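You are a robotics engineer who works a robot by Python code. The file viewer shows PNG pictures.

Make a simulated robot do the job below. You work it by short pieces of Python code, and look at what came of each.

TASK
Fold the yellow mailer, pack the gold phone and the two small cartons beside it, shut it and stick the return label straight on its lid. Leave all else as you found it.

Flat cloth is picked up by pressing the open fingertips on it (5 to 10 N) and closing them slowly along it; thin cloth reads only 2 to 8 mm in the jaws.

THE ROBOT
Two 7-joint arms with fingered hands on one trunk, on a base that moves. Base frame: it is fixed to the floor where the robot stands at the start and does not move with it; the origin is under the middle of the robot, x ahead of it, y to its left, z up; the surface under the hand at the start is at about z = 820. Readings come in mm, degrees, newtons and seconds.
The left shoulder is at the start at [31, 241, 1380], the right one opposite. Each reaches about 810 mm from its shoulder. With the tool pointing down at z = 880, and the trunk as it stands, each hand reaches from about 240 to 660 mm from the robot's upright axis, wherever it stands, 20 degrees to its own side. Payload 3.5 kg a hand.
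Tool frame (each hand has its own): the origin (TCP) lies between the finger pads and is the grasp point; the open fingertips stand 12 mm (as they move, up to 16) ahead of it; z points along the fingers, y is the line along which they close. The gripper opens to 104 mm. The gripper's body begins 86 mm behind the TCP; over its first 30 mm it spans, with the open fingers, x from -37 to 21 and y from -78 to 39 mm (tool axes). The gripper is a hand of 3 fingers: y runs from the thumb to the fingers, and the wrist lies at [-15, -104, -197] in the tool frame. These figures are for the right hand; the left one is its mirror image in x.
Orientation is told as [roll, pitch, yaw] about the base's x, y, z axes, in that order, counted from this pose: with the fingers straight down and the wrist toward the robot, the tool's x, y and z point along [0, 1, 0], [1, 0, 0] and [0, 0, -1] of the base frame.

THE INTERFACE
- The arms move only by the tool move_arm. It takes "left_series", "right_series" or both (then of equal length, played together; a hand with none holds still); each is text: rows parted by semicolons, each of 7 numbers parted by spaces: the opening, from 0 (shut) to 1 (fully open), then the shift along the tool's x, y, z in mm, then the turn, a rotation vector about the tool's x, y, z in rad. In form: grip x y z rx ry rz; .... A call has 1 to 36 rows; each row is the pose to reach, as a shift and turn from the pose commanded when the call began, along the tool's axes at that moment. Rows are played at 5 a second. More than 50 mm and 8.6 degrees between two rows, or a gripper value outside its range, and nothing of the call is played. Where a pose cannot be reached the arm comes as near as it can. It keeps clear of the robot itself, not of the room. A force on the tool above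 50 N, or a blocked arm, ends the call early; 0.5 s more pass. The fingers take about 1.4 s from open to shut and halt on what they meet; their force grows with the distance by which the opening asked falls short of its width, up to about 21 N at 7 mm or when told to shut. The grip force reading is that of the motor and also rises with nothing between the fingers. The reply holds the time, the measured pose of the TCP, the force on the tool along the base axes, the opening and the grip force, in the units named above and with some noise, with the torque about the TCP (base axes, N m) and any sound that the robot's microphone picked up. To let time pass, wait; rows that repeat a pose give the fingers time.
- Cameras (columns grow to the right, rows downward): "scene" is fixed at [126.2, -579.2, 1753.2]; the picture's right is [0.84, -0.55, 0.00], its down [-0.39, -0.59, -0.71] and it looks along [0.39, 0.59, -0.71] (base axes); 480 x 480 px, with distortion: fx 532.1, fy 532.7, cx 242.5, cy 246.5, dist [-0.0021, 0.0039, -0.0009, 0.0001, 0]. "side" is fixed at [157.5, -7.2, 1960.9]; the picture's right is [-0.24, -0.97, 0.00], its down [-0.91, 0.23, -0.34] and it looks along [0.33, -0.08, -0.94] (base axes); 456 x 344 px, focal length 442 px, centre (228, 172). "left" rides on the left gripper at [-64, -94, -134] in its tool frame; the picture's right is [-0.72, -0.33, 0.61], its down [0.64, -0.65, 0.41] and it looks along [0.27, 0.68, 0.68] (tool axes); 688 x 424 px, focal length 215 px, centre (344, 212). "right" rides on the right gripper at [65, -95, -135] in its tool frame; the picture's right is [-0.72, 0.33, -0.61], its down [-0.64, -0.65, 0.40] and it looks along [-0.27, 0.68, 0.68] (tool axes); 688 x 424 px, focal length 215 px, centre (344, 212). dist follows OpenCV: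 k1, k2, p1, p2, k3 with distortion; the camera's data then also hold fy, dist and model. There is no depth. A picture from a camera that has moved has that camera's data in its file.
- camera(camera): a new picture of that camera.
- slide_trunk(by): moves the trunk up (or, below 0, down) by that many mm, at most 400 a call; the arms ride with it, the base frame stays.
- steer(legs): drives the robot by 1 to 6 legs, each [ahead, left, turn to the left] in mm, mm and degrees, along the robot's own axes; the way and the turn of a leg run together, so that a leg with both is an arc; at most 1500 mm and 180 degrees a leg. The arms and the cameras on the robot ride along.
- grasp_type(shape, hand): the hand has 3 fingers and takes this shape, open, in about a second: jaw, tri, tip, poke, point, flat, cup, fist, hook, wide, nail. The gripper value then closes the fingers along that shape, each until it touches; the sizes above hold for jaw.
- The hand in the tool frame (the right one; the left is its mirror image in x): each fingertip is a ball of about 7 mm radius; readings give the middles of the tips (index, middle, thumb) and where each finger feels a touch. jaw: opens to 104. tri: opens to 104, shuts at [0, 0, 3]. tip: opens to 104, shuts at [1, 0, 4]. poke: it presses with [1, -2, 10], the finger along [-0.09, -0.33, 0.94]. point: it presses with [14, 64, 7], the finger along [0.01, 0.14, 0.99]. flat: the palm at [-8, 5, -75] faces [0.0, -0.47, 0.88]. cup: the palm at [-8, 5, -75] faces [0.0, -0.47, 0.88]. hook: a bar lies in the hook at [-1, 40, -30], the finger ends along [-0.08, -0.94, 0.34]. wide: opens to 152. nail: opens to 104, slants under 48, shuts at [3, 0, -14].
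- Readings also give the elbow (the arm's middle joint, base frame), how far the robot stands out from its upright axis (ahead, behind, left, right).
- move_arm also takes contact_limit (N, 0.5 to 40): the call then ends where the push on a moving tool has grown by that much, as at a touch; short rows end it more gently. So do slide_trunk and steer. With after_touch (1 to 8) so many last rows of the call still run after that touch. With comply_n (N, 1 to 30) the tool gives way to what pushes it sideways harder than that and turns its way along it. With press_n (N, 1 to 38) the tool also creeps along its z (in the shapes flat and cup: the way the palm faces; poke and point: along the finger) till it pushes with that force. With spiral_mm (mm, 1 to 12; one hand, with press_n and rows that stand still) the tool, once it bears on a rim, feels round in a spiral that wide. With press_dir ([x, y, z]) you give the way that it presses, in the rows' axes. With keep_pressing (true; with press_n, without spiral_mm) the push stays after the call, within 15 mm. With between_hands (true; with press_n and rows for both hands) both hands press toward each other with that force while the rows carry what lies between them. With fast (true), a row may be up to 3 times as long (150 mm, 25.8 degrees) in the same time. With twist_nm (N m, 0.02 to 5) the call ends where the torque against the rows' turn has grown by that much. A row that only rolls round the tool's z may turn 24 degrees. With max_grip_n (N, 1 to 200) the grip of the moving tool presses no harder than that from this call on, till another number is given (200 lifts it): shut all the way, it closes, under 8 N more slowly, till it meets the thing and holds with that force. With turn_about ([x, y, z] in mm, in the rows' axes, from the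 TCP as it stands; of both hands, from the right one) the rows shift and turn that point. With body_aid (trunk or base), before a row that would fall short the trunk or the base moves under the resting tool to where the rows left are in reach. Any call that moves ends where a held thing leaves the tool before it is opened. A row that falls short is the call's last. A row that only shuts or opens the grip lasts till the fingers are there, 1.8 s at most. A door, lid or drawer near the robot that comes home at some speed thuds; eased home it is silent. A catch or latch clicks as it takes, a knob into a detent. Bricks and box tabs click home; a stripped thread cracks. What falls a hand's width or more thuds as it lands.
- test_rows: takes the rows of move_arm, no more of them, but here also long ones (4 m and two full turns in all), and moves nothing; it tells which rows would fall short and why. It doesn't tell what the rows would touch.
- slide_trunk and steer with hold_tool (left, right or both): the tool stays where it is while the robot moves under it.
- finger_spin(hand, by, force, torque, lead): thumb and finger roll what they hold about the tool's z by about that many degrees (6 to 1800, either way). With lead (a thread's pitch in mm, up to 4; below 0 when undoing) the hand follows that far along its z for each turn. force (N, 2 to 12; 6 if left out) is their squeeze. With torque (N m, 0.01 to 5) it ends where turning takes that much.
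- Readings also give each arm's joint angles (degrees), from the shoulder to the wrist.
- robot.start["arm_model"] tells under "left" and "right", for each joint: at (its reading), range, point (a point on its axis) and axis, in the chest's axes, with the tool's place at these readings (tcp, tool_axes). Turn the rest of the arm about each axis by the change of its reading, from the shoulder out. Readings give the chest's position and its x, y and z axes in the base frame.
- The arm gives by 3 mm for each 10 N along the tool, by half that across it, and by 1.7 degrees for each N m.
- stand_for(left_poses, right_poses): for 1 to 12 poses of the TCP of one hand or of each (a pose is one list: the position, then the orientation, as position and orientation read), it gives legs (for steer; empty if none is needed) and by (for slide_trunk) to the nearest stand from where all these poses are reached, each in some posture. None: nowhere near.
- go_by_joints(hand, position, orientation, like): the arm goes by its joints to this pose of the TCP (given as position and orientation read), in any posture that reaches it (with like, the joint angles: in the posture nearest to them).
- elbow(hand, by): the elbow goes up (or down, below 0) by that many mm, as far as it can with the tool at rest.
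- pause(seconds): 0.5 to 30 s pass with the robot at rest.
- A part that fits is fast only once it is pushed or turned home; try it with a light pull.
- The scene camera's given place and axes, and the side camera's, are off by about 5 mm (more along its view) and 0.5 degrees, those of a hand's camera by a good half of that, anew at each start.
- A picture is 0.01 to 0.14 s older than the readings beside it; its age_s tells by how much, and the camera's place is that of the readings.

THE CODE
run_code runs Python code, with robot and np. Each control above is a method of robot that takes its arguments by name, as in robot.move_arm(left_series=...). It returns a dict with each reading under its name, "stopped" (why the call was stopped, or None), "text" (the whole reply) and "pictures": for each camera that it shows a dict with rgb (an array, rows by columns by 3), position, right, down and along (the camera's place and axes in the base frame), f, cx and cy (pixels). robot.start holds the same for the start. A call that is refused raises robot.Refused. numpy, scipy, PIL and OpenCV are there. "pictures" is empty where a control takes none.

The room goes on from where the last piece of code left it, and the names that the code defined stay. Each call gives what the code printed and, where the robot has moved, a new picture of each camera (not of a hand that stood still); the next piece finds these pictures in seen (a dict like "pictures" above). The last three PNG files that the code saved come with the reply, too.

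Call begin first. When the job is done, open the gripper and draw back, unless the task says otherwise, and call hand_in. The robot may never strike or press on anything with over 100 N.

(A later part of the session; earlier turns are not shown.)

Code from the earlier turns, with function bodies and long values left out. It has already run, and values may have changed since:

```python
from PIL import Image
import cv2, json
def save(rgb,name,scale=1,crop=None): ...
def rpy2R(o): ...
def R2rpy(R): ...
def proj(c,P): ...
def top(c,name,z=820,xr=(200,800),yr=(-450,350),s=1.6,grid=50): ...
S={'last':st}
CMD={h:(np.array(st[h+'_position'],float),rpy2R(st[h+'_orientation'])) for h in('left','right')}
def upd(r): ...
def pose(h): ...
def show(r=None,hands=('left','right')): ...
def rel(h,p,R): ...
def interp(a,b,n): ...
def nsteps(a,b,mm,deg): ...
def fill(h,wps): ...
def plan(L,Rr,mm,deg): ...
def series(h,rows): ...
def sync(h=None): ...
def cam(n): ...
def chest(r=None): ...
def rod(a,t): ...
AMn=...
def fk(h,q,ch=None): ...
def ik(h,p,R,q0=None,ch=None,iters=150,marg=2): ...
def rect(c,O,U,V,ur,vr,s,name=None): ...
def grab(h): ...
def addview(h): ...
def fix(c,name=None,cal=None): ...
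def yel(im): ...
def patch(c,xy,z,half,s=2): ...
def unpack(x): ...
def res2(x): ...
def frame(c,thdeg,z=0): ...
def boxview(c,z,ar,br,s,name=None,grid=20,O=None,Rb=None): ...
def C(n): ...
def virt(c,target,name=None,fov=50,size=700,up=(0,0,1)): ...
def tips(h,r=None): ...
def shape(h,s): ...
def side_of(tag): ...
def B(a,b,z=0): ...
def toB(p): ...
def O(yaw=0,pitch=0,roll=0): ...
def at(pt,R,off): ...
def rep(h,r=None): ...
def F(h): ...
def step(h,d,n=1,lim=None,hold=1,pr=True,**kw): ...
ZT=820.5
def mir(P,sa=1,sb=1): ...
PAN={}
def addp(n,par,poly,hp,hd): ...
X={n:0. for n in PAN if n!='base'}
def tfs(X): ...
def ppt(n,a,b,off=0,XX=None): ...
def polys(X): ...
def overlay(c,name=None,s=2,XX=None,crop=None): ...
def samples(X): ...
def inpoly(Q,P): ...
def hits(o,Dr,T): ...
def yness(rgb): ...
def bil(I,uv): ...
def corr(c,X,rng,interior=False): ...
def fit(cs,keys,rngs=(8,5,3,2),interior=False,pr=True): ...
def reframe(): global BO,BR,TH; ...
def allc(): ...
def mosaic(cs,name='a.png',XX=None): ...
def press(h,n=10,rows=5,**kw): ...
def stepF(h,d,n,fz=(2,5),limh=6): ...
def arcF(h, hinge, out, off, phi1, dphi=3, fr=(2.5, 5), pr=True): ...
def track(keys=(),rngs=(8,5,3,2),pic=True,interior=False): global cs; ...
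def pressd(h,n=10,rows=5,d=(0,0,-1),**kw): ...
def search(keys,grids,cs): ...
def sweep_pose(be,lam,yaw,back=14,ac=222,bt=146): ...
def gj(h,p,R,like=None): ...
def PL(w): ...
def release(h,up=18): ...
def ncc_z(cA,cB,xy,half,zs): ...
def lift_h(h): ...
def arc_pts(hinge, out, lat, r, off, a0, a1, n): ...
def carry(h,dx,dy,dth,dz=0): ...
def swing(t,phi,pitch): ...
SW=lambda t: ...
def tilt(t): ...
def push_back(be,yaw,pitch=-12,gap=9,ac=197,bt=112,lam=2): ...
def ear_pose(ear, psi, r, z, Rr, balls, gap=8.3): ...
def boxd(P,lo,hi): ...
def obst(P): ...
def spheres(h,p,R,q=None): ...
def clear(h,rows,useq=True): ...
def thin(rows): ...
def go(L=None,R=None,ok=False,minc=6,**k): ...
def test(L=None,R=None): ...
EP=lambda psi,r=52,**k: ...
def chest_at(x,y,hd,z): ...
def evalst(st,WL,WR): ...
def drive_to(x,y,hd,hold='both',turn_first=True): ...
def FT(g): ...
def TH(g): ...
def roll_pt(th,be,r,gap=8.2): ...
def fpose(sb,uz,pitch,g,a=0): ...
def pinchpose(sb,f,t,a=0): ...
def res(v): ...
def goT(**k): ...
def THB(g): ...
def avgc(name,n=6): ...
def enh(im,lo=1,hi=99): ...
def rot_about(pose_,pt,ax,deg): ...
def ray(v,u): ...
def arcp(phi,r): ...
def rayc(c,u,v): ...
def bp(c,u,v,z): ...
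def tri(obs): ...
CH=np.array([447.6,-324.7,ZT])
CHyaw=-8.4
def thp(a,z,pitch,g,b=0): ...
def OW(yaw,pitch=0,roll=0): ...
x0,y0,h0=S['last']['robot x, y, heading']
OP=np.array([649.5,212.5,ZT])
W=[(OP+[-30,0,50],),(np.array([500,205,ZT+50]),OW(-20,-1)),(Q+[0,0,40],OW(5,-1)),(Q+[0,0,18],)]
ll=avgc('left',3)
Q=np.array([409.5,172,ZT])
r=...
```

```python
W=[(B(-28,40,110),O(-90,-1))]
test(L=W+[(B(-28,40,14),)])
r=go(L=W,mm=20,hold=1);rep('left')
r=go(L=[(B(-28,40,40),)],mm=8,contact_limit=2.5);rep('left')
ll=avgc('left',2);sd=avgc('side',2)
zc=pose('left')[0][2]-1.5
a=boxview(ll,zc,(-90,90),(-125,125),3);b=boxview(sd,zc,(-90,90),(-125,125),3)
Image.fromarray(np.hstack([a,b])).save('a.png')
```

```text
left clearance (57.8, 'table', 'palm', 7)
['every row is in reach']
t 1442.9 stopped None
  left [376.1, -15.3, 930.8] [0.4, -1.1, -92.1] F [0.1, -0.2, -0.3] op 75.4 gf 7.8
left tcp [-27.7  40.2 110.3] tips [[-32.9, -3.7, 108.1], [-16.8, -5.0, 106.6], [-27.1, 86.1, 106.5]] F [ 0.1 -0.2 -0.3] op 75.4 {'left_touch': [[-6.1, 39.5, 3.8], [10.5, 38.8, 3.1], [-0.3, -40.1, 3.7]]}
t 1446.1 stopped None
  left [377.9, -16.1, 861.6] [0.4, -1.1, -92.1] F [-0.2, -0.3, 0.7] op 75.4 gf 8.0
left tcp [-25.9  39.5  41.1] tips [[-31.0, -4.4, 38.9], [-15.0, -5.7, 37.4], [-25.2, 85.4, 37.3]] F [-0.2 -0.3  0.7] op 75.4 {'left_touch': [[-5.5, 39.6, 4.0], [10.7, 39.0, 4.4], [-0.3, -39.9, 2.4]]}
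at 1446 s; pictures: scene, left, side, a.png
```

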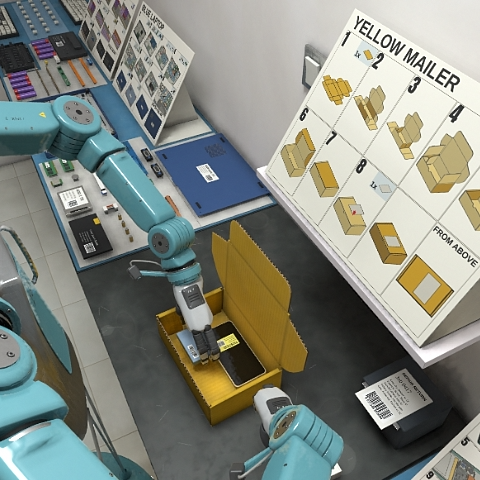

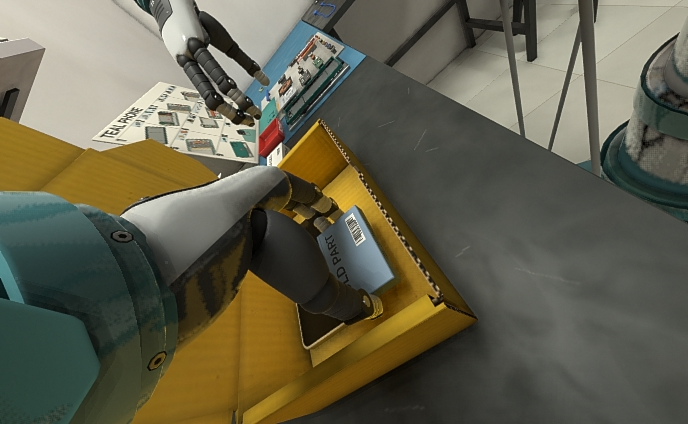

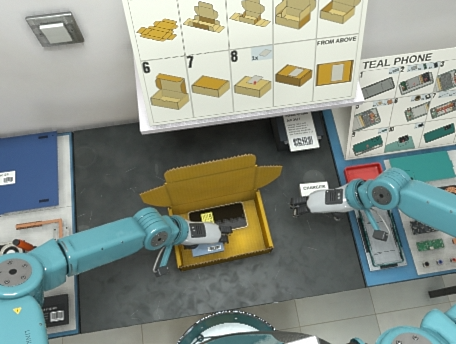

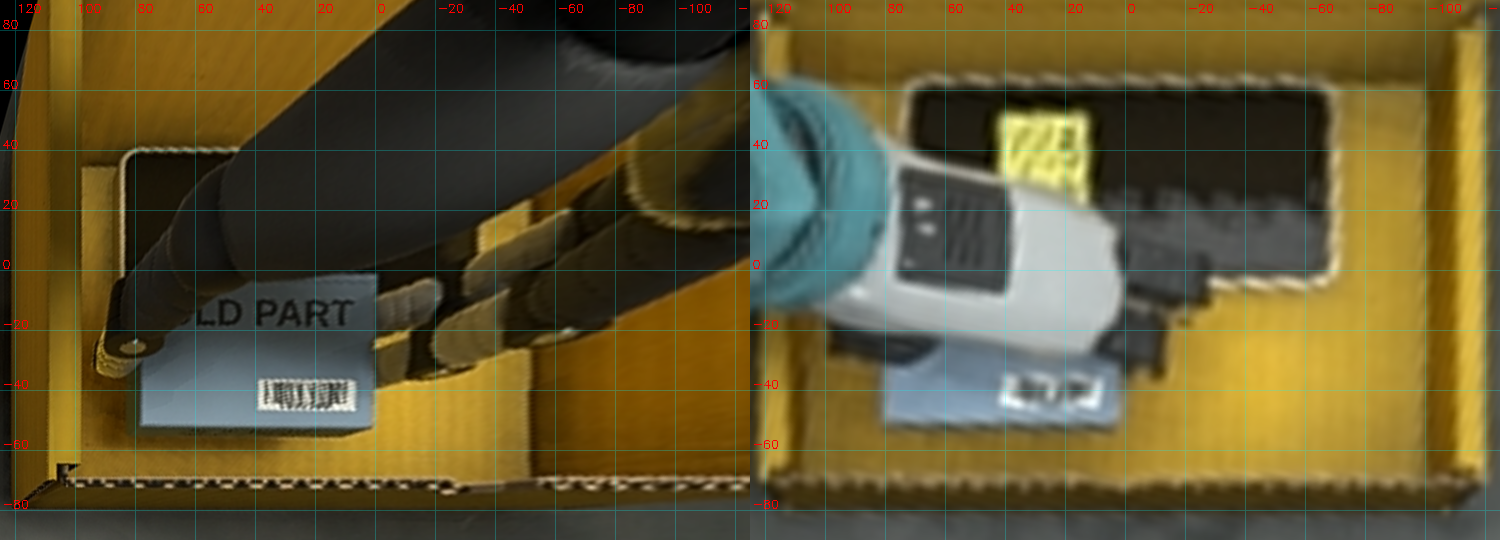

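```python
r=go(L=[(B(-30,42,22),)],mm=5,contact_limit=2.5,quiet=True);rep('left')
if not r['stopped']:
    r=go(L=[(B(-30,42,10),)],mm=1.5,contact_limit=2.5,quiet=True);rep('left')
r=go(L=[(None,None,0.83)],hold=3,quiet=True);rep('left')
r=go(L=[(CMD['left'][0]+[0,0,12],),(B(-30,36,60),),(B(-30,36,115),)],mm=10,quiet=True)
r=go(L=[(B(-10,190,130),O(-75,0),1.0)],R=[(CH+[0,0,110],OW(90+CHyaw,-1),0.87)],quiet=True)
r=go(R=[(CH+[0,0,50],)],hold=2);print(tips('right'))
rr=avgc('right',3)
top(rr,'b.png',z=ZT+22,xr=(400,500),yr=(-390,-260),s=5,grid=10);
```

```text
!! left off by 3.7 mm 0.4 deg [ 3.7  0.3 -0.4]
left tcp [-26.3  42.4  21.6] tips [[-31.5, -1.4, 19.4], [-15.5, -2.7, 17.9], [-25.6, 88.4, 17.8]] F [ 0.1 -0.2 -0.3] op 75.4 {'left_touch': [[-6.4, 38.9, 4.8], [11.4, 39.0, 4.4], [0.9, -40.3, 3.4]]}
t 1449.3 stopped stopped in row 8 (left hand): the force on the tool changed by as much as was asked; the commanded pose now lies on the row's line, as far along as the tool got
  left [376.2, -13.0, 836.6] [0.3, -1.1, -92.2] F [0.4, 0.0, 1.2] op 75.4 gf 7.8
  >> ["stopped in row 8 (left hand): the force on the tool changed by as much as was asked; the commanded pose now lies on the row's line, as far along as the tool got"]
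left tcp [-27.7  42.5  16.1] tips [[-32.9, -1.4, 13.9], [-16.9, -2.7, 12.4], [-27.0, 88.4, 12.3]] F [0.4 0.  1.2] op 75.4 {'left_touch': [[-6.3, 38.6, 4.6], [10.9, 39.3, 4.1], [-0.6, -42.0, 4.3]]}
left tcp [-27.7  42.6  16. ] tips [[-33.3, -7.5, 13.4], [-16.8, -7.3, 13.6], [-28.3, 94.1, 13.2]] F [-0.2  0.5  0.2] op 85.8 {'left_mean force': [-0.06, 0.11, 0.28]}
  !! left off by 3.7 mm 0.2 deg [-1.4  0.9 -3.3]
t 1457.4 stopped None
  right [447.9, -325.0, 869.0] [0.2, -1.1, 81.7] F [-1.0, -0.8, 1.1] op 88.9 gf 0.1
[[ 450.1 -272.4  866.5]
 [ 465.5 -274.6  865.8]
 [ 440.3 -377.7  865.1]]
at 1460 s; pictures: scene, right, left, side, b.png
```

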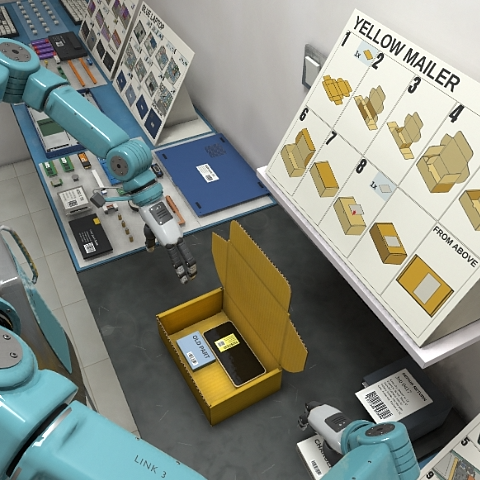

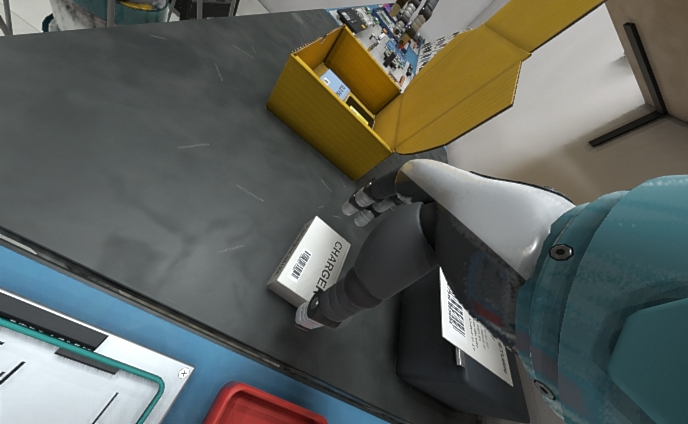

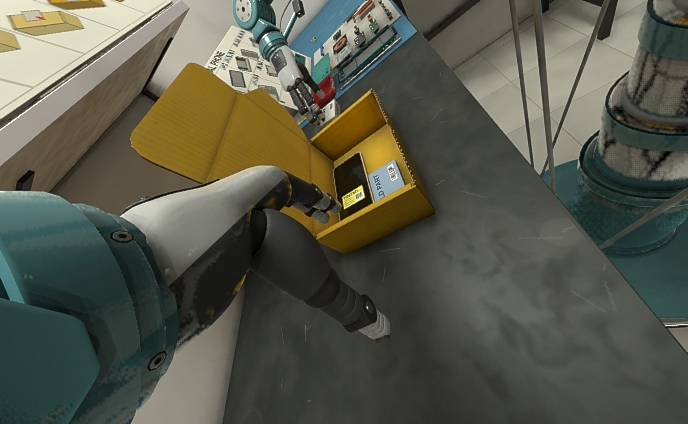

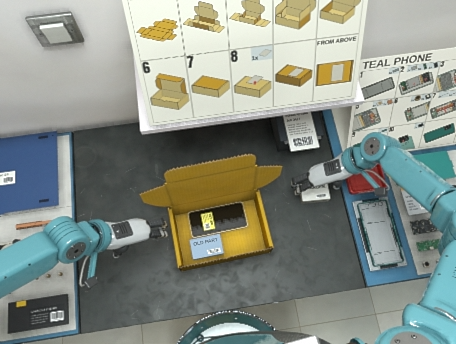

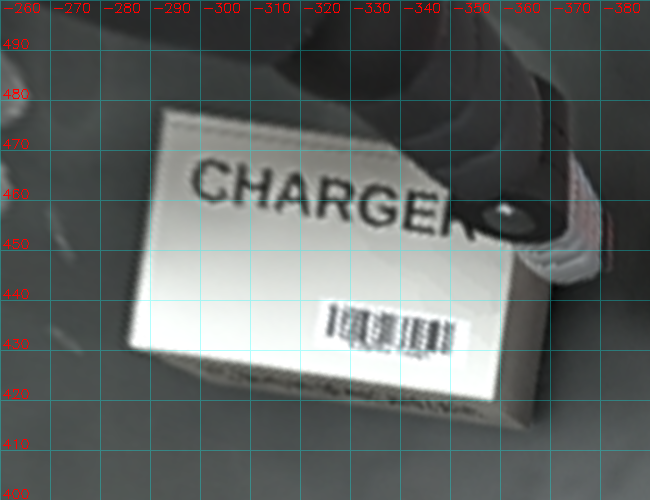

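```python
CH=np.array([448.5,-325.5,ZT])
r=go(R=[(CH+[0,0,21.5],)],mm=6,contact_limit=3,hold=1,quiet=True);print(tips('right'))
r=go(R=[(None,None,0.72),(None,None,0.5)],hold=5,max_grip_n=9);rep('right');zg=pose('right')[0][2]-ZT
r=go(R=[(CMD['right'][0]+[0,0,15],)],mm=3,hold=3);rep('right')
if r['right_opening']>64 and r['right_finger_force']>5:
    W=[(CH+[-20,0,70],),(B(-28,-200,120),O(90,-1)),(B(-28,-43,120),)]
    test(R=W+[(B(-28,-43,25),)])
    r=go(R=W,mm=18,hold=1,quiet=True)
    r=go(R=[(B(-28,-43,50),)],mm=8,contact_limit=2.5);rep('right')
    rr=avgc('right',2);sd=avgc('side',2)
    zc=pose('right')[0][2]+22-zg
    a=boxview(rr,zc,(-90,90),(-125,125),3);b=boxview(sd,ZT+13,(-90,90),(-125,125),3)
    Image.fromarray(np.hstack([a,b])).save('a.png')
```

```text
[[ 450.6 -273.7  838.8]
 [ 466.  -276.   838.1]
 [ 440.6 -379.   837.6]]
t 1465.5 stopped None
  right [448.3, -326.4, 841.4] [0.3, -1.0, 81.6] F [0.0, 0.4, 0.2] op 69.2 gf 8.6
right tcp [  56.2 -267.9   20.9] tips [[54.5, -225.6, 17.4], [71.9, -225.7, 17.9], [52.0, -309.4, 17.3]] F [-0.   0.4  0.2] op 69.2 {'right_mean force': [0.06, -0.04, -0.07], 'right_touch': [[6.6, 38.2, 3.7], [-10.7, 38.4, 4.7], [0.0, -36.4, 2.6]]}
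t 1467.6 stopped None
  right [449.0, -326.6, 855.0] [0.2, -1.0, 81.6] F [0.4, 0.9, -0.3] op 69.0 gf 8.7
right tcp [  56.9 -268.1   34.5] tips [[55.2, -225.8, 31.0], [72.6, -225.9, 31.5], [52.7, -309.6, 30.9]] F [ 0.4  0.9 -0.3] op 69.0 {'right_mean force': [0.05, 0.48, -0.4], 'right_touch': [[5.9, 37.7, 3.7], [-11.5, 37.7, 4.2], [-0.2, -35.9, 3.0]]}
right clearance (68.8, 'table', 'palm', 10)
['every row is in reach']
t 1476.3 stopped None
  right [373.7, -99.4, 871.1] [-0.1, -1.2, 87.8] F [0.4, -0.8, -0.2] op 67.3 gf 8.6
right tcp [-26.9 -43.9  50.6] tips [[-33.2, -2.1, 47.2], [-15.9, -0.3, 47.8], [-26.7, -85.6, 46.8]] F [ 0.4 -0.8 -0.2] op 67.3 {'right_touch': [[6.4, 37.5, 3.7], [-10.8, 38.0, 3.8], [0.2, -36.1, 3.0]]}
at 1479 s; pictures: scene, right, side, a.png
```

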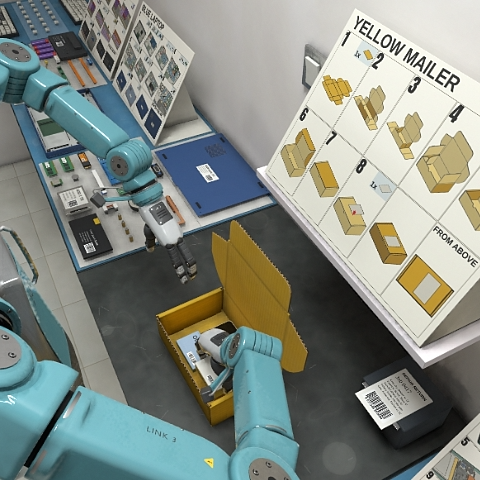

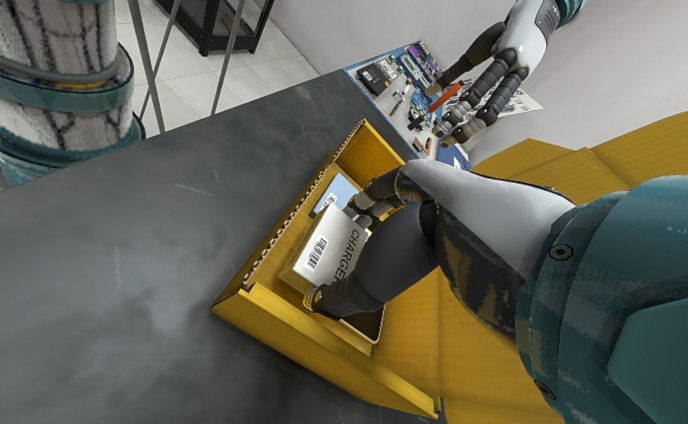

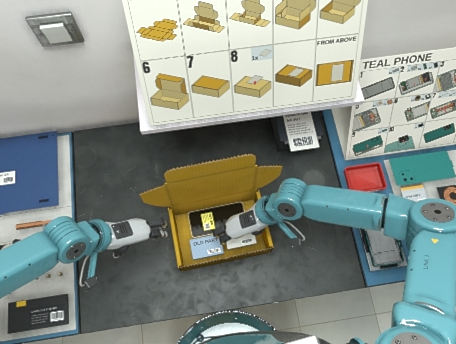

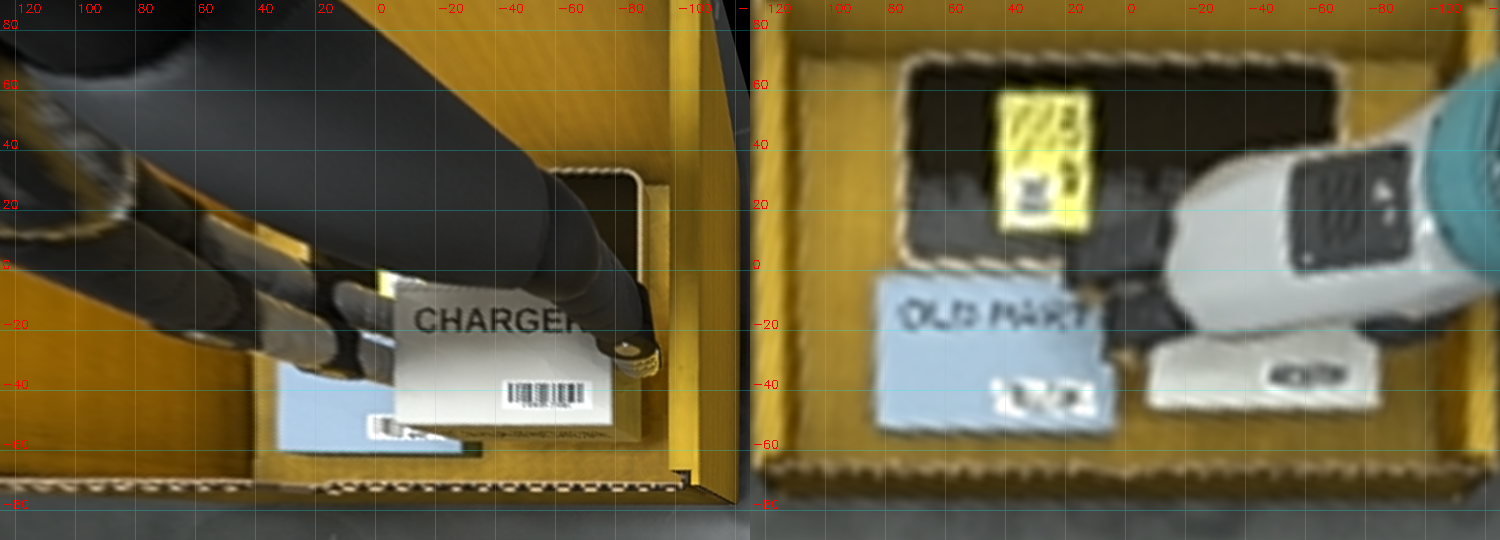

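```python
r=go(R=[(B(-28.5,-43,32),)],mm=5,contact_limit=2.5,quiet=True);rep('right')
if not r['stopped']:
    r=go(R=[(B(-28.5,-43,19),)],mm=1.5,contact_limit=2.5,quiet=True);rep('right')
r=go(R=[(None,None,0.77)],hold=3,quiet=True);rep('right')
r=go(R=[(CMD['right'][0]+[0,0,15],),(B(-28,-38,65),),(B(-28,-38,120),)],mm=10,quiet=True)
r=go(R=[(B(-20,-200,130),O(70,0),1.0)],hold=1)
track(['front','back','lid','tuck','dustL','dustR'],(5,3,2))
reframe();print(X)
sd=avgc('side',2);boxview(sd,ZT+13,(-90,90),(-125,125),3,'b.png');
```

```text
!! right off by 4.0 mm 0.1 deg [ 2.3 -0.6 -3.2]
right tcp [-26.2 -43.5  28.8] tips [[-32.4, -1.6, 25.3], [-15.1, 0.1, 25.9], [-25.9, -85.1, 25.1]] F [-0.3 -0.8 -0.1] op 67.4 {'right_touch': [[5.8, 37.0, 4.4], [-11.3, 38.3, 2.5], [-0.1, -36.9, 3.1]]}
t 1484.7 stopped stopped in row 7 (right hand): the force on the tool changed by as much as was asked; the commanded pose now lies on the row's line, as far along as the tool got
  right [374.4, -99.4, 844.6] [0.0, -1.1, 87.8] F [0.8, 0.4, 0.5] op 67.7 gf 9.6
  >> ["stopped in row 7 (right hand): the force on the tool changed by as much as was asked; the commanded pose now lies on the row's line, as far along as the tool got"]
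right tcp [-26.2 -43.9  24.1] tips [[-32.5, -2.0, 20.6], [-15.0, -1.3, 21.8], [-26.0, -85.6, 20.4]] F [0.8 0.4 0.5] op 67.7 {'right_touch': [[6.3, 38.4, 4.4], [-11.3, 37.4, 2.9], [0.1, -37.0, 3.5]]}
right tcp [-27.9 -43.3  23. ] tips [[-34.0, 4.0, 20.1], [-16.7, 4.2, 19.6], [-28.1, -91.1, 19.5]] F [-0.4 -0.1 -0.4] op 78.6 {'right_mean force': [0.21, -0.01, 0.21]}
  !! right off by 3.3 mm 0.3 deg [-3.2  0.7 -0.2]
t 1492.0 stopped None
  right [371.5, -254.9, 950.3] [0.3, 0.1, 67.7] F [-0.4, 0.0, 0.1] op 98.4 gf 0.0
fit {'x': 402.5, 'y': -57.0, 'th': -2.3, 'front': 87.8, 'back': 87.4, 'lid': -2.0, 'tuck': 0.3, 'dustL': 0.1, 'dustR': 0.0} [268, 249, 196, 227] med 0.42
{'front': 87.80347330666423, 'back': 87.4483903199074, 'lid': -1.958743515214009, 'tuck': 0.3327641878482469, 'dustL': 0.14158151877739097, 'eFL': 90, 'eBL': 90, 'sideL': 86.72496600623283, 'stripL': 90, 'inL': 90, 'dustR': 0.010065791473991989, 'eFR': 90, 'eBR': 90, 'sideR': 90.05639172050488, 'stripR': 90, 'inR': 90, 'x': 402.5468207834881, 'y': -56.99431214579204, 'th': -2.2513717067725465, 'z': 0, 'rx': 0, 'ry': 0}
at 1497 s; pictures: scene, right, side, a.png, b.png
```

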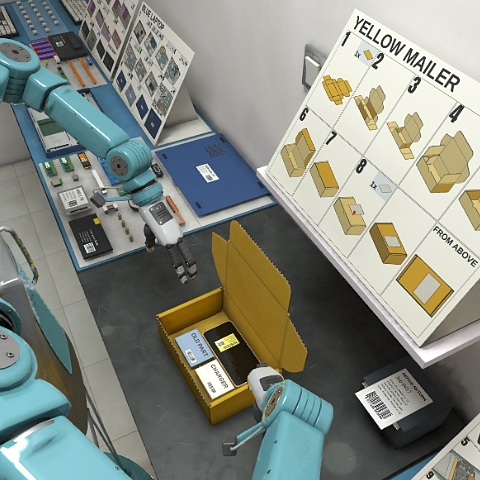

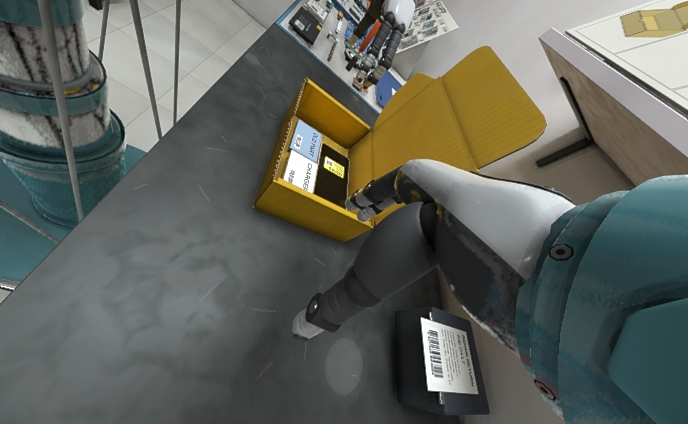

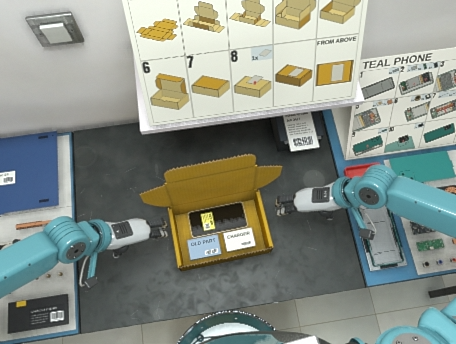

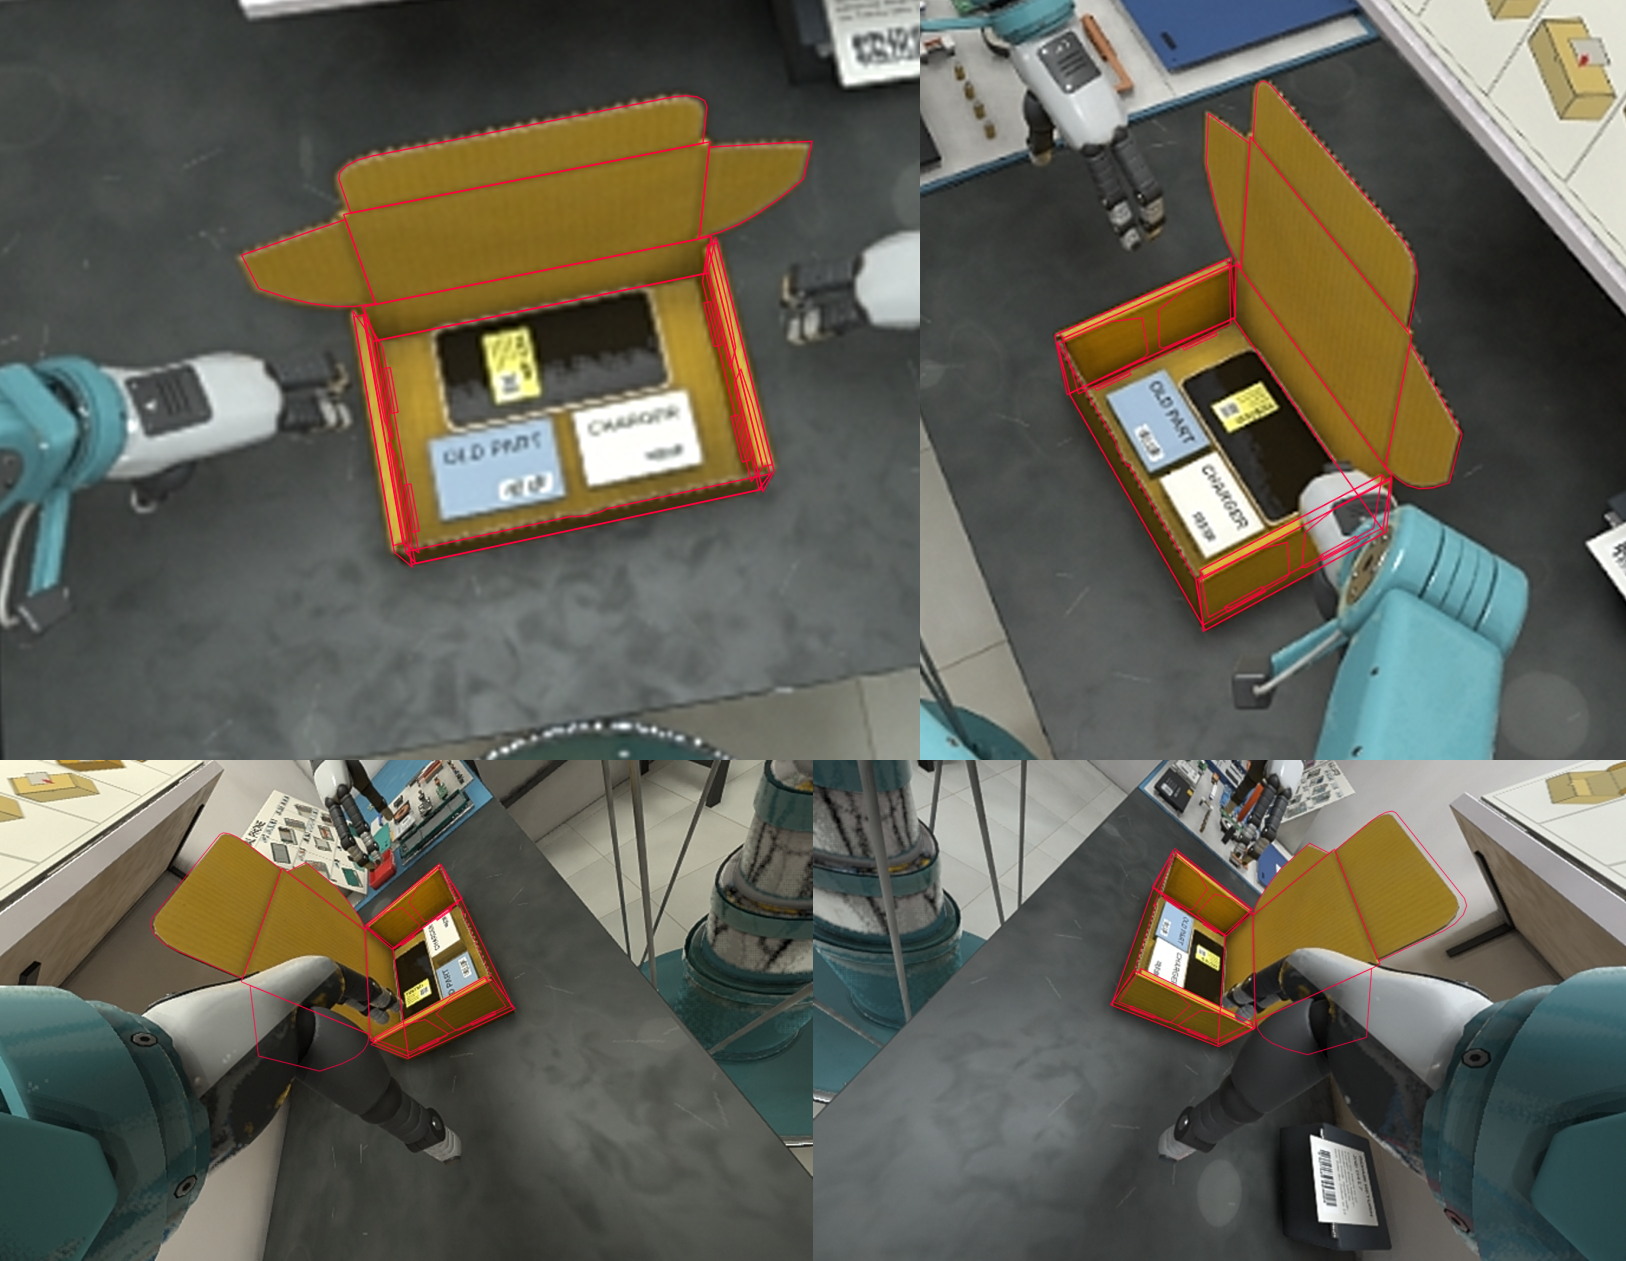

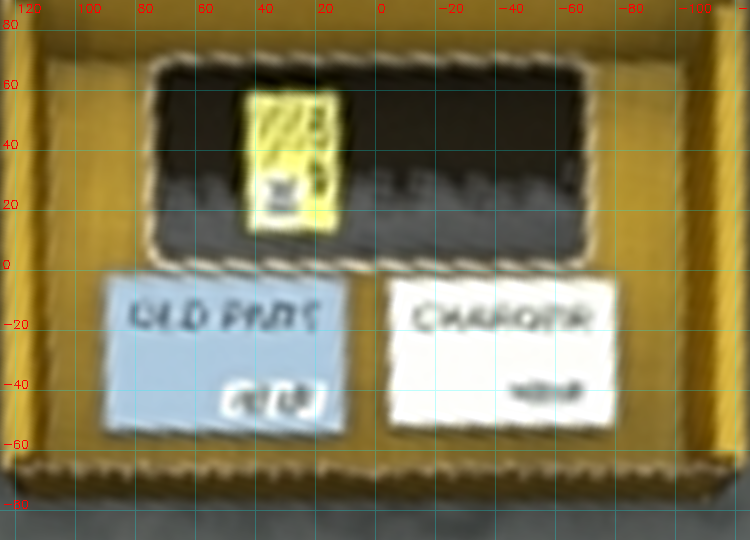

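```python
for n in('back','lid','tuck','dustL','dustR'): print(n,{k:(np.round(v,1).tolist() if hasattr(v,'__len__') and not isinstance(v,str) else v) for k,v in PAN[n].items()})
Rl,tl=tfs(X)['lid']
ims=[]
for c in (avgc('left',2),avgc('right',2),avgc('scene',3)):
    im=np.ascontiguousarray(rect(c,tl+Rl@[0,0,1.2],-Rl[:,1],Rl[:,0],(-180,180),(120,365),2.5))
    for n in('lid','tuck','dustL','dustR'):
        pl=np.array(PAN[n]['poly']);cv2.polylines(im,[np.c_[(180-pl[:,1])*2.5,(365-pl[:,0])*2.5].astype(np.int32)],True,(255,0,0),1)
    ims.append(im)
Image.fromarray(np.vstack([np.hstack(ims[:2]),np.hstack([ims[2],ims[2]*0])])).save('a.png')
print('hinge',toB(ppt('lid',145.3,0)),'crease',toB(ppt('lid',288.3,0)),'front top',toB(ppt('front',-145.3,0)))
```

```text
back {'par': 'base', 'poly': [[74.3, -112.0], [145.3, -112.0], [145.3, 112.0], [74.3, 112.0]], 'hp': [74.3, 0.0], 'hd': [1.0, 0.0]}
lid {'par': 'back', 'poly': [[145.3, -104.0], [288.3, -104.0], [288.3, 104.0], [145.3, 104.0]], 'hp': [145.3, 0.0], 'hd': [1.0, 0.0]}
tuck {'par': 'lid', 'poly': [[288.3, 100.0], [334.3, 100.0], [342.0, 98.5], [348.4, 94.1], [352.8, 87.7], [354.3, 80.0], [354.3, -80.0], [352.8, -87.7], [348.4, -94.1], [342.0, -98.5], [334.3, -100.0], [288.3, -100.0]], 'hp': [288.3, 0.0], 'hd': [1.0, 0.0]}
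dustL {'par': 'lid', 'poly': [[146.8, 104.0], [149.3, 117.0], [156.3, 129.0], [168.3, 141.0], [185.3, 153.0], [208.3, 166.0], [261.3, 166.0], [281.3, 104.0]], 'hp': [0.0, 104.0], 'hd': [0.0, 1.0]}
dustR {'par': 'lid', 'poly': [[146.8, -104.0], [149.3, -117.0], [156.3, -129.0], [168.3, -141.0], [185.3, -153.0], [208.3, -166.0], [261.3, -166.0], [281.3, -104.0]], 'hp': [0.0, -104.0], 'hd': [0.0, -1.0]}
hinge [77.5  0.  71.9] crease [ 88.7  -0.  214.5] front top [-77.   -0.   71.9]
at 1503 s; pictures: a.png
```

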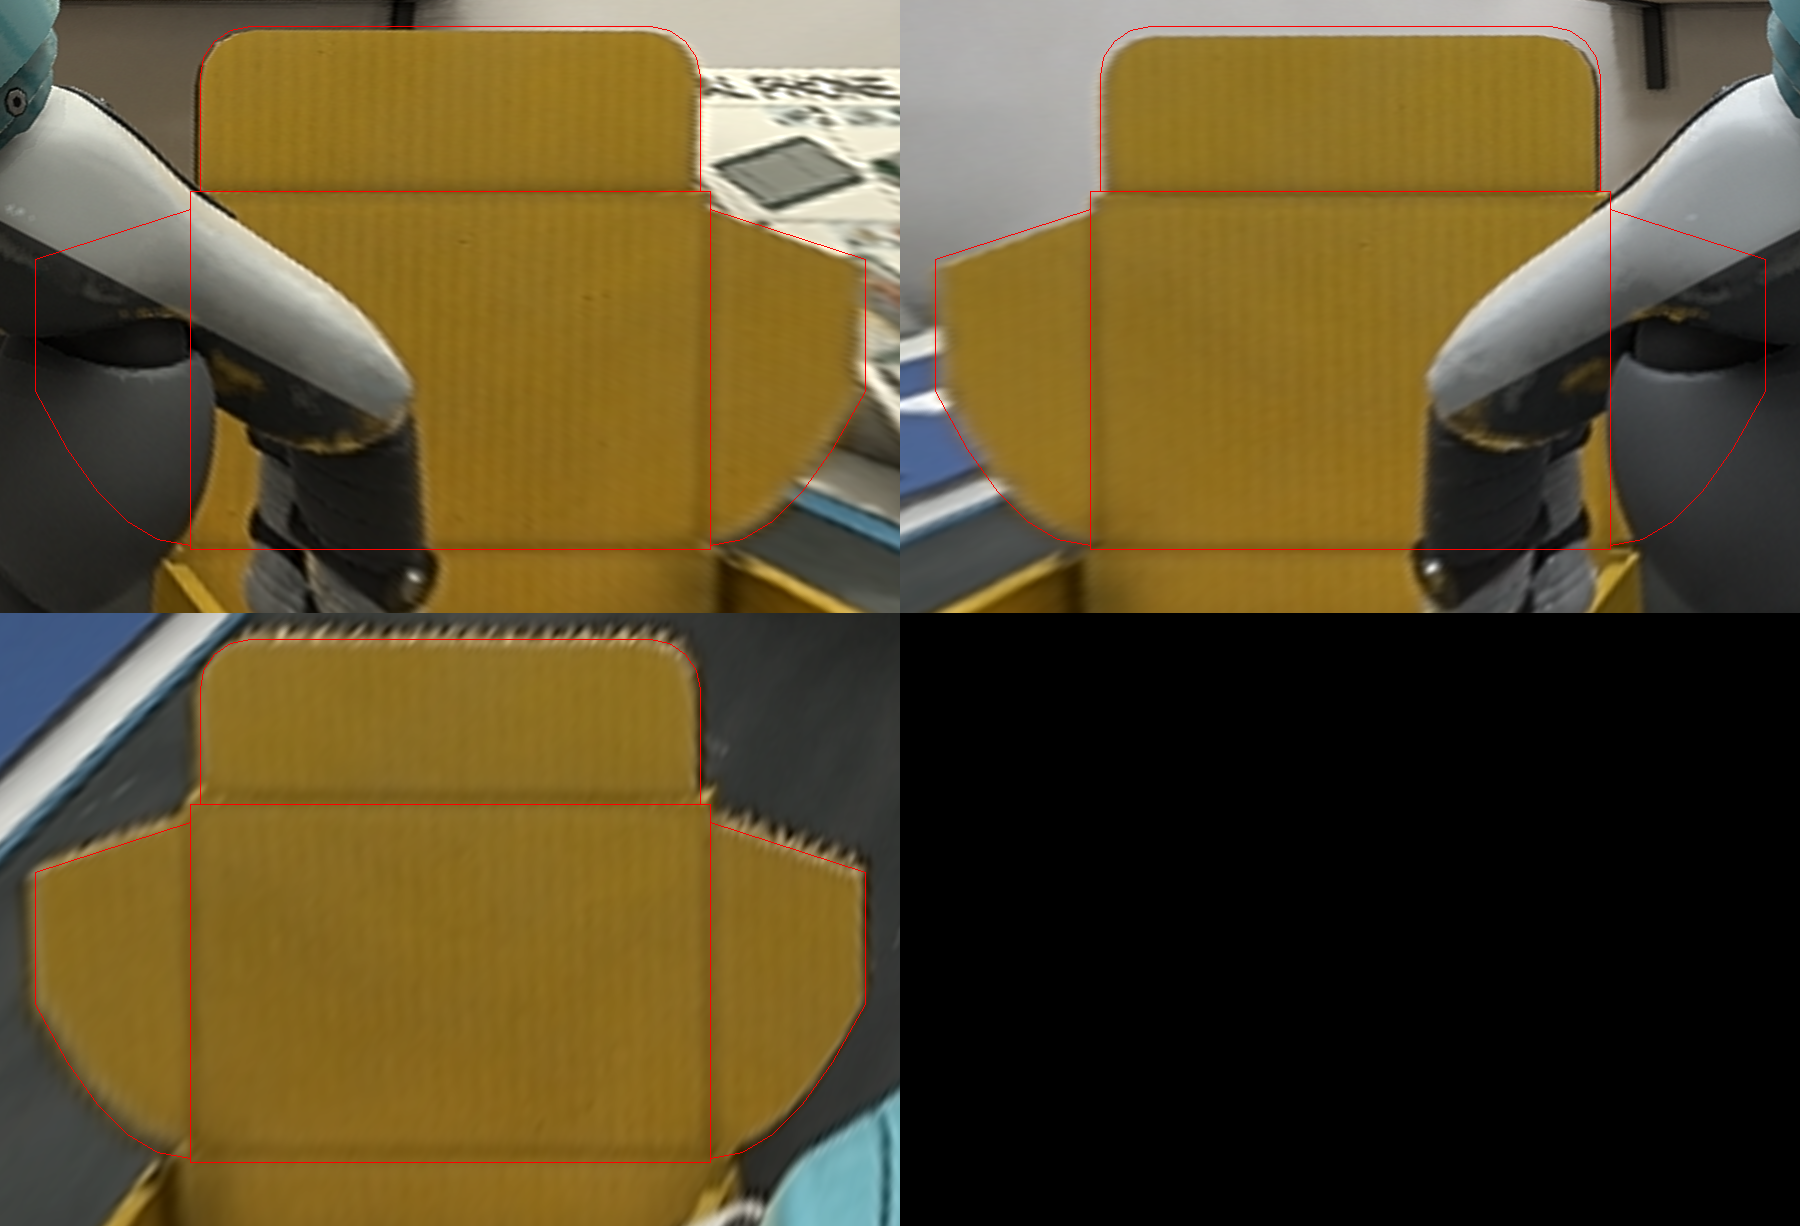

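```python
def flap_pose(n,phi,pa=247,d=44,tilt=20,XX=None,back=0,lag=0,off=0):
    XX=dict(XX or X);XX[n]=phi;s=1 if n=='dustL' else -1
    Rp,tp=tfs(XX)[n]
    z=np.array([-np.cos(np.radians(tilt)),-s*np.sin(np.radians(tilt)),0]);y=np.array([0,0,-1.]);x=np.cross(y,z)
    P=Rp@np.array([pa,s*(104+d),off])+tp
    if lag:
        XX[n]=phi-lag;Rp=tfs(XX)[n][0]
    R=Rp@np.array([x,y,z]).T
    return (P-R[:,2]*(3.5+back),R)
def hsph(h,p,R,g,q=None):
    m=1 if h=='right' else -1;T=lambda v:p+R@(np.array(v,float)*[m,1,1])
    Sx=spheres(h,p,R,q);t=THB(g);f=FT(g)
    tb=np.array([-2,-38,-92.]);kn=np.array([0,32,-82.])
    for u,rad in((0,7),(0.25,10),(0.45,13),(0.65,18),(0.85,21)): Sx.append((T(t+(tb-t)*u+[0,-7*np.sin(np.pi*u),0]),rad,'thumb%.2f'%u))
    for x in(6,-11):
        for u,rad in((0,7),(0.25,8),(0.5,9),(0.75,10)): Sx.append((T(f+(kn-f)*u+[x,9*np.sin(np.pi*u),0]),rad,'fing%.2f'%u))
    return Sx
def pdist(P,n,XX):
    R,t=tfs(XX)[n];q=(P-t)@R;pl=np.array(PAN[n]['poly'],np.float32)
    dd=np.array([max(0,-cv2.pointPolygonTest(pl,(float(v[0]),float(v[1])),True)) for v in q]);return np.hypot(dd,q[:,2])-1.2
def boxclear(h,p,R,g,XX,names,q=None,skip=()):
    Sx=[s for s in hsph(h,p,R,g,q) if s[2] not in skip];P=np.array([s[0] for s in Sx]);rad=np.array([s[1] for s in Sx]);out={}
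    for n in names:
        v=pdist(P,n,XX)-rad;j=np.argmin(v);out[n]=(round(float(v[j])),Sx[j][2])
    return out
def armclear(SA,SB):
    A=np.array([s[0] for s in SA]);Bq=np.array([s[0] for s in SB]);D=np.linalg.norm(A[:,None]-Bq[None],axis=2)-np.array([s[1] for s in SA])[:,None]-np.array([s[1] for s in SB])[None]
    i,j=np.unravel_index(np.argmin(D),D.shape);return round(float(D[i,j])),SA[i][2],SB[j][2]
def hold_pose(h,a=-45,z=56,pitch=-10,roll=0):
    s=1 if h=='left' else -1
    R=O(-90*s,pitch,roll);return (at(B(a,s*111.5,z),R,[0,-0.5,3.5]),R)
def evalflap(h,n,st,tilt=20,hp=None,phis=(0,30,60,90,122)):
    o='left' if h=='right' else 'right';ch=chest_at(*st);hp=hp or hold_pose(o)
    qo,e,ea,_=ik(o,*hp,None,ch);print('hold',np.round(qo),round(e));q=None
    ptso=fk(o,qo,ch)[2]
    def armS(hh,p,R,g,pts): return hsph(hh,p,R,g)+[(pts[3]+(pts[5]-pts[3])*t,48,'fore') for t in np.linspace(0,0.85,7)]+[(pts[1]+(pts[3]-pts[1])*t,58,'upper') for t in(0.6,1.0)]
    So=armS(o,*hp,0.05,ptso)
    for phi in phis:
        p,R=flap_pose(n,phi,tilt=tilt);q,e,ea,pts=ik(h,p,R,q,ch);XX=dict(X);XX[n]=phi
        Sh=armS(h,p,R,0,pts);P=np.array([s[0] for s in Sh]);rad=np.array([s[1] for s in Sh]);D=obst(P)
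        w=min((round(float((v-rad).min())),k) for k,v in D.items())
        print(phi,np.round(q),round(e),round(ea),w,armclear(Sh,So),boxclear(h,p,R,0,XX,['lid','tuck']),boxclear(o,*hp,0.05,XX,[n]))
x0,y0,h0=S['last']['robot x, y, heading'];z0=chest()[0][2]
for hd in(0,-15):
    print('heading',hd);evalflap('left','dustR',(x0,y0,hd,z0))
for hd in(0,15):
    print('heading',hd);evalflap('right','dustL',(x0,y0,hd,z0))
print(AMn['left']['lo'],AMn['left']['hi'])
```

```text
heading 0
hold [ 48.  57. -83. 101. 109. -37. -73.] 0
0 [  67.  -21.  -79.   40.   27. -113.   81.] 218 40 (43, 'shelf') (-15, 'cam', 'wrist') {'lid': (26, 'fing0.00'), 'tuck': (43, 'fing0.25')} {'dustR': (78, 'cuff')}
30 [ 64. -21. -76.  56.  19. -87.  45.] 83 13 (68, 'shelf') (14, 'cam', 'wrist') {'lid': (26, 'fing0.00'), 'tuck': (43, 'fing0.25')} {'dustR': (50, 'cuff')}
60 [ 63. -12. -79.  75.  31. -69.  17.] 0 0 (96, 'shelf') (39, 'palm', 'cuff') {'lid': (26, 'fing0.00'), 'tuck': (43, 'fing0.25')} {'dustR': (41, 'cuff')}
90 [ 66.  -2. -79.  79.  58. -56. -20.] 0 0 (96, 'board') (37, 'fing0.50', 'cuff') {'lid': (26, 'fing0.00'), 'tuck': (40, 'cuff')} {'dustR': (35, 'palm')}
122 [ 69.  -1. -77.  64.  94. -61. -75.] 0 0 (36, 'board') (52, 'fing0.25', 'palm') {'lid': (20, 'thumb0.45'), 'tuck': (2, 'cuff')} {'dustR': (52, 'palm')}
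heading -15
hold [ 54.  36. -83.  86. 108. -49. -76.] 0
0 [ 72. -21. -77.  41.  24. -97.  72.] 41 7 (43, 'shelf') (-15, 'cam', 'wrist') {'lid': (26, 'fing0.00'), 'tuck': (43, 'fing0.25')} {'dustR': (78, 'cuff')}
30 [ 69.  -8. -82.  72.  27. -89.  54.] 0 0 (68, 'shelf') (14, 'cam', 'wrist') {'lid': (26, 'fing0.00'), 'tuck': (43, 'fing0.25')} {'dustR': (50, 'cuff')}
60 [ 69.   7. -84.  92.  33. -73.  34.] 0 0 (96, 'shelf') (39, 'palm', 'cuff') {'lid': (26, 'fing0.00'), 'tuck': (43, 'fing0.25')} {'dustR': (41, 'cuff')}
90 [ 72.  19. -87.  97.  53. -52.   1.] 0 0 (96, 'board') (37, 'fing0.50', 'cuff') {'lid': (26, 'fing0.00'), 'tuck': (40, 'cuff')} {'dustR': (35, 'palm')}
122 [ 77.  23. -91.  86.  99. -45. -61.] 0 0 (36, 'board') (52, 'fing0.25', 'palm') {'lid': (20, 'thumb0.45'), 'tuck': (2, 'cuff')} {'dustR': (52, 'palm')}
heading 0
hold [  67.   38. -106.   97.  107.  -24.  -58.] 0
0 [ 67. -19. -78.  56.  21. -98.  63.] 0 0 (64, 'shelf') (-15, 'cam', 'wrist') {'lid': (26, 'fing0.00'), 'tuck': (43, 'fing0.25')} {'dustL': (78, 'cuff')}
30 [ 65.  -3. -81.  85.  25. -89.  48.] 0 0 (90, 'shelf') (14, 'cam', 'wrist') {'lid': (26, 'fing0.00'), 'tuck': (43, 'fing0.25')} {'dustL': (50, 'cuff')}
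60 [ 66.  11. -83.  99.  35. -71.  25.] 0 0 (112, 'shelf') (39, 'palm', 'cuff') {'lid': (26, 'fing0.00'), 'tuck': (43, 'fing0.25')} {'dustL': (41, 'cuff')}
90 [ 71.  22. -86. 100.  62. -50. -13.] 0 0 (96, 'board') (37, 'fing0.50', 'cuff') {'lid': (26, 'fing0.00'), 'tuck': (40, 'cuff')} {'dustL': (35, 'palm')}
122 [ 75.  23. -87.  85. 105. -53. -75.] 0 0 (33, 'board') (52, 'fing0.25', 'palm') {'lid': (20, 'thumb0.45'), 'tuck': (2, 'cuff')} {'dustL': (52, 'palm')}
heading 15
hold [  65.   19. -101.   81.  113.  -38.  -69.] 0
0 [  65.    2.  -76.   79.   24. -110.   73.] 0 0 (64, 'shelf') (-15, 'cam', 'wrist') {'lid': (26, 'fing0.00'), 'tuck': (43, 'fing0.25')} {'dustL': (78, 'cuff')}
30 [ 65.  15. -80. 101.  26. -97.  58.] 0 0 (90, 'shelf') (14, 'cam', 'wrist') {'lid': (26, 'fing0.00'), 'tuck': (43, 'fing0.25')} {'dustL': (50, 'cuff')}
60 [ 65.  29. -82. 114.  32. -76.  37.] 0 0 (92, 'board') (39, 'palm', 'cuff') {'lid': (26, 'fing0.00'), 'tuck': (43, 'fing0.25')} {'dustL': (41, 'cuff')}
90 [ 70.  42. -86. 116.  52. -50.   2.] 0 0 (96, 'board') (37, 'fing0.50', 'cuff') {'lid': (26, 'fing0.00'), 'tuck': (40, 'cuff')} {'dustL': (35, 'palm')}
122 [ 79.  46. -95. 103. 103. -41. -65.] 0 0 (33, 'board') (52, 'fing0.25', 'palm') {'lid': (20, 'thumb0.45'), 'tuck': (2, 'cuff')} {'dustL': (52, 'palm')}
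[ -66.  -23. -147.    2. -164. -115. -172.] [170. 147. 147. 144. 164. 115. 172.]
at 1503 s; pictures: none, as the robot has not moved
```

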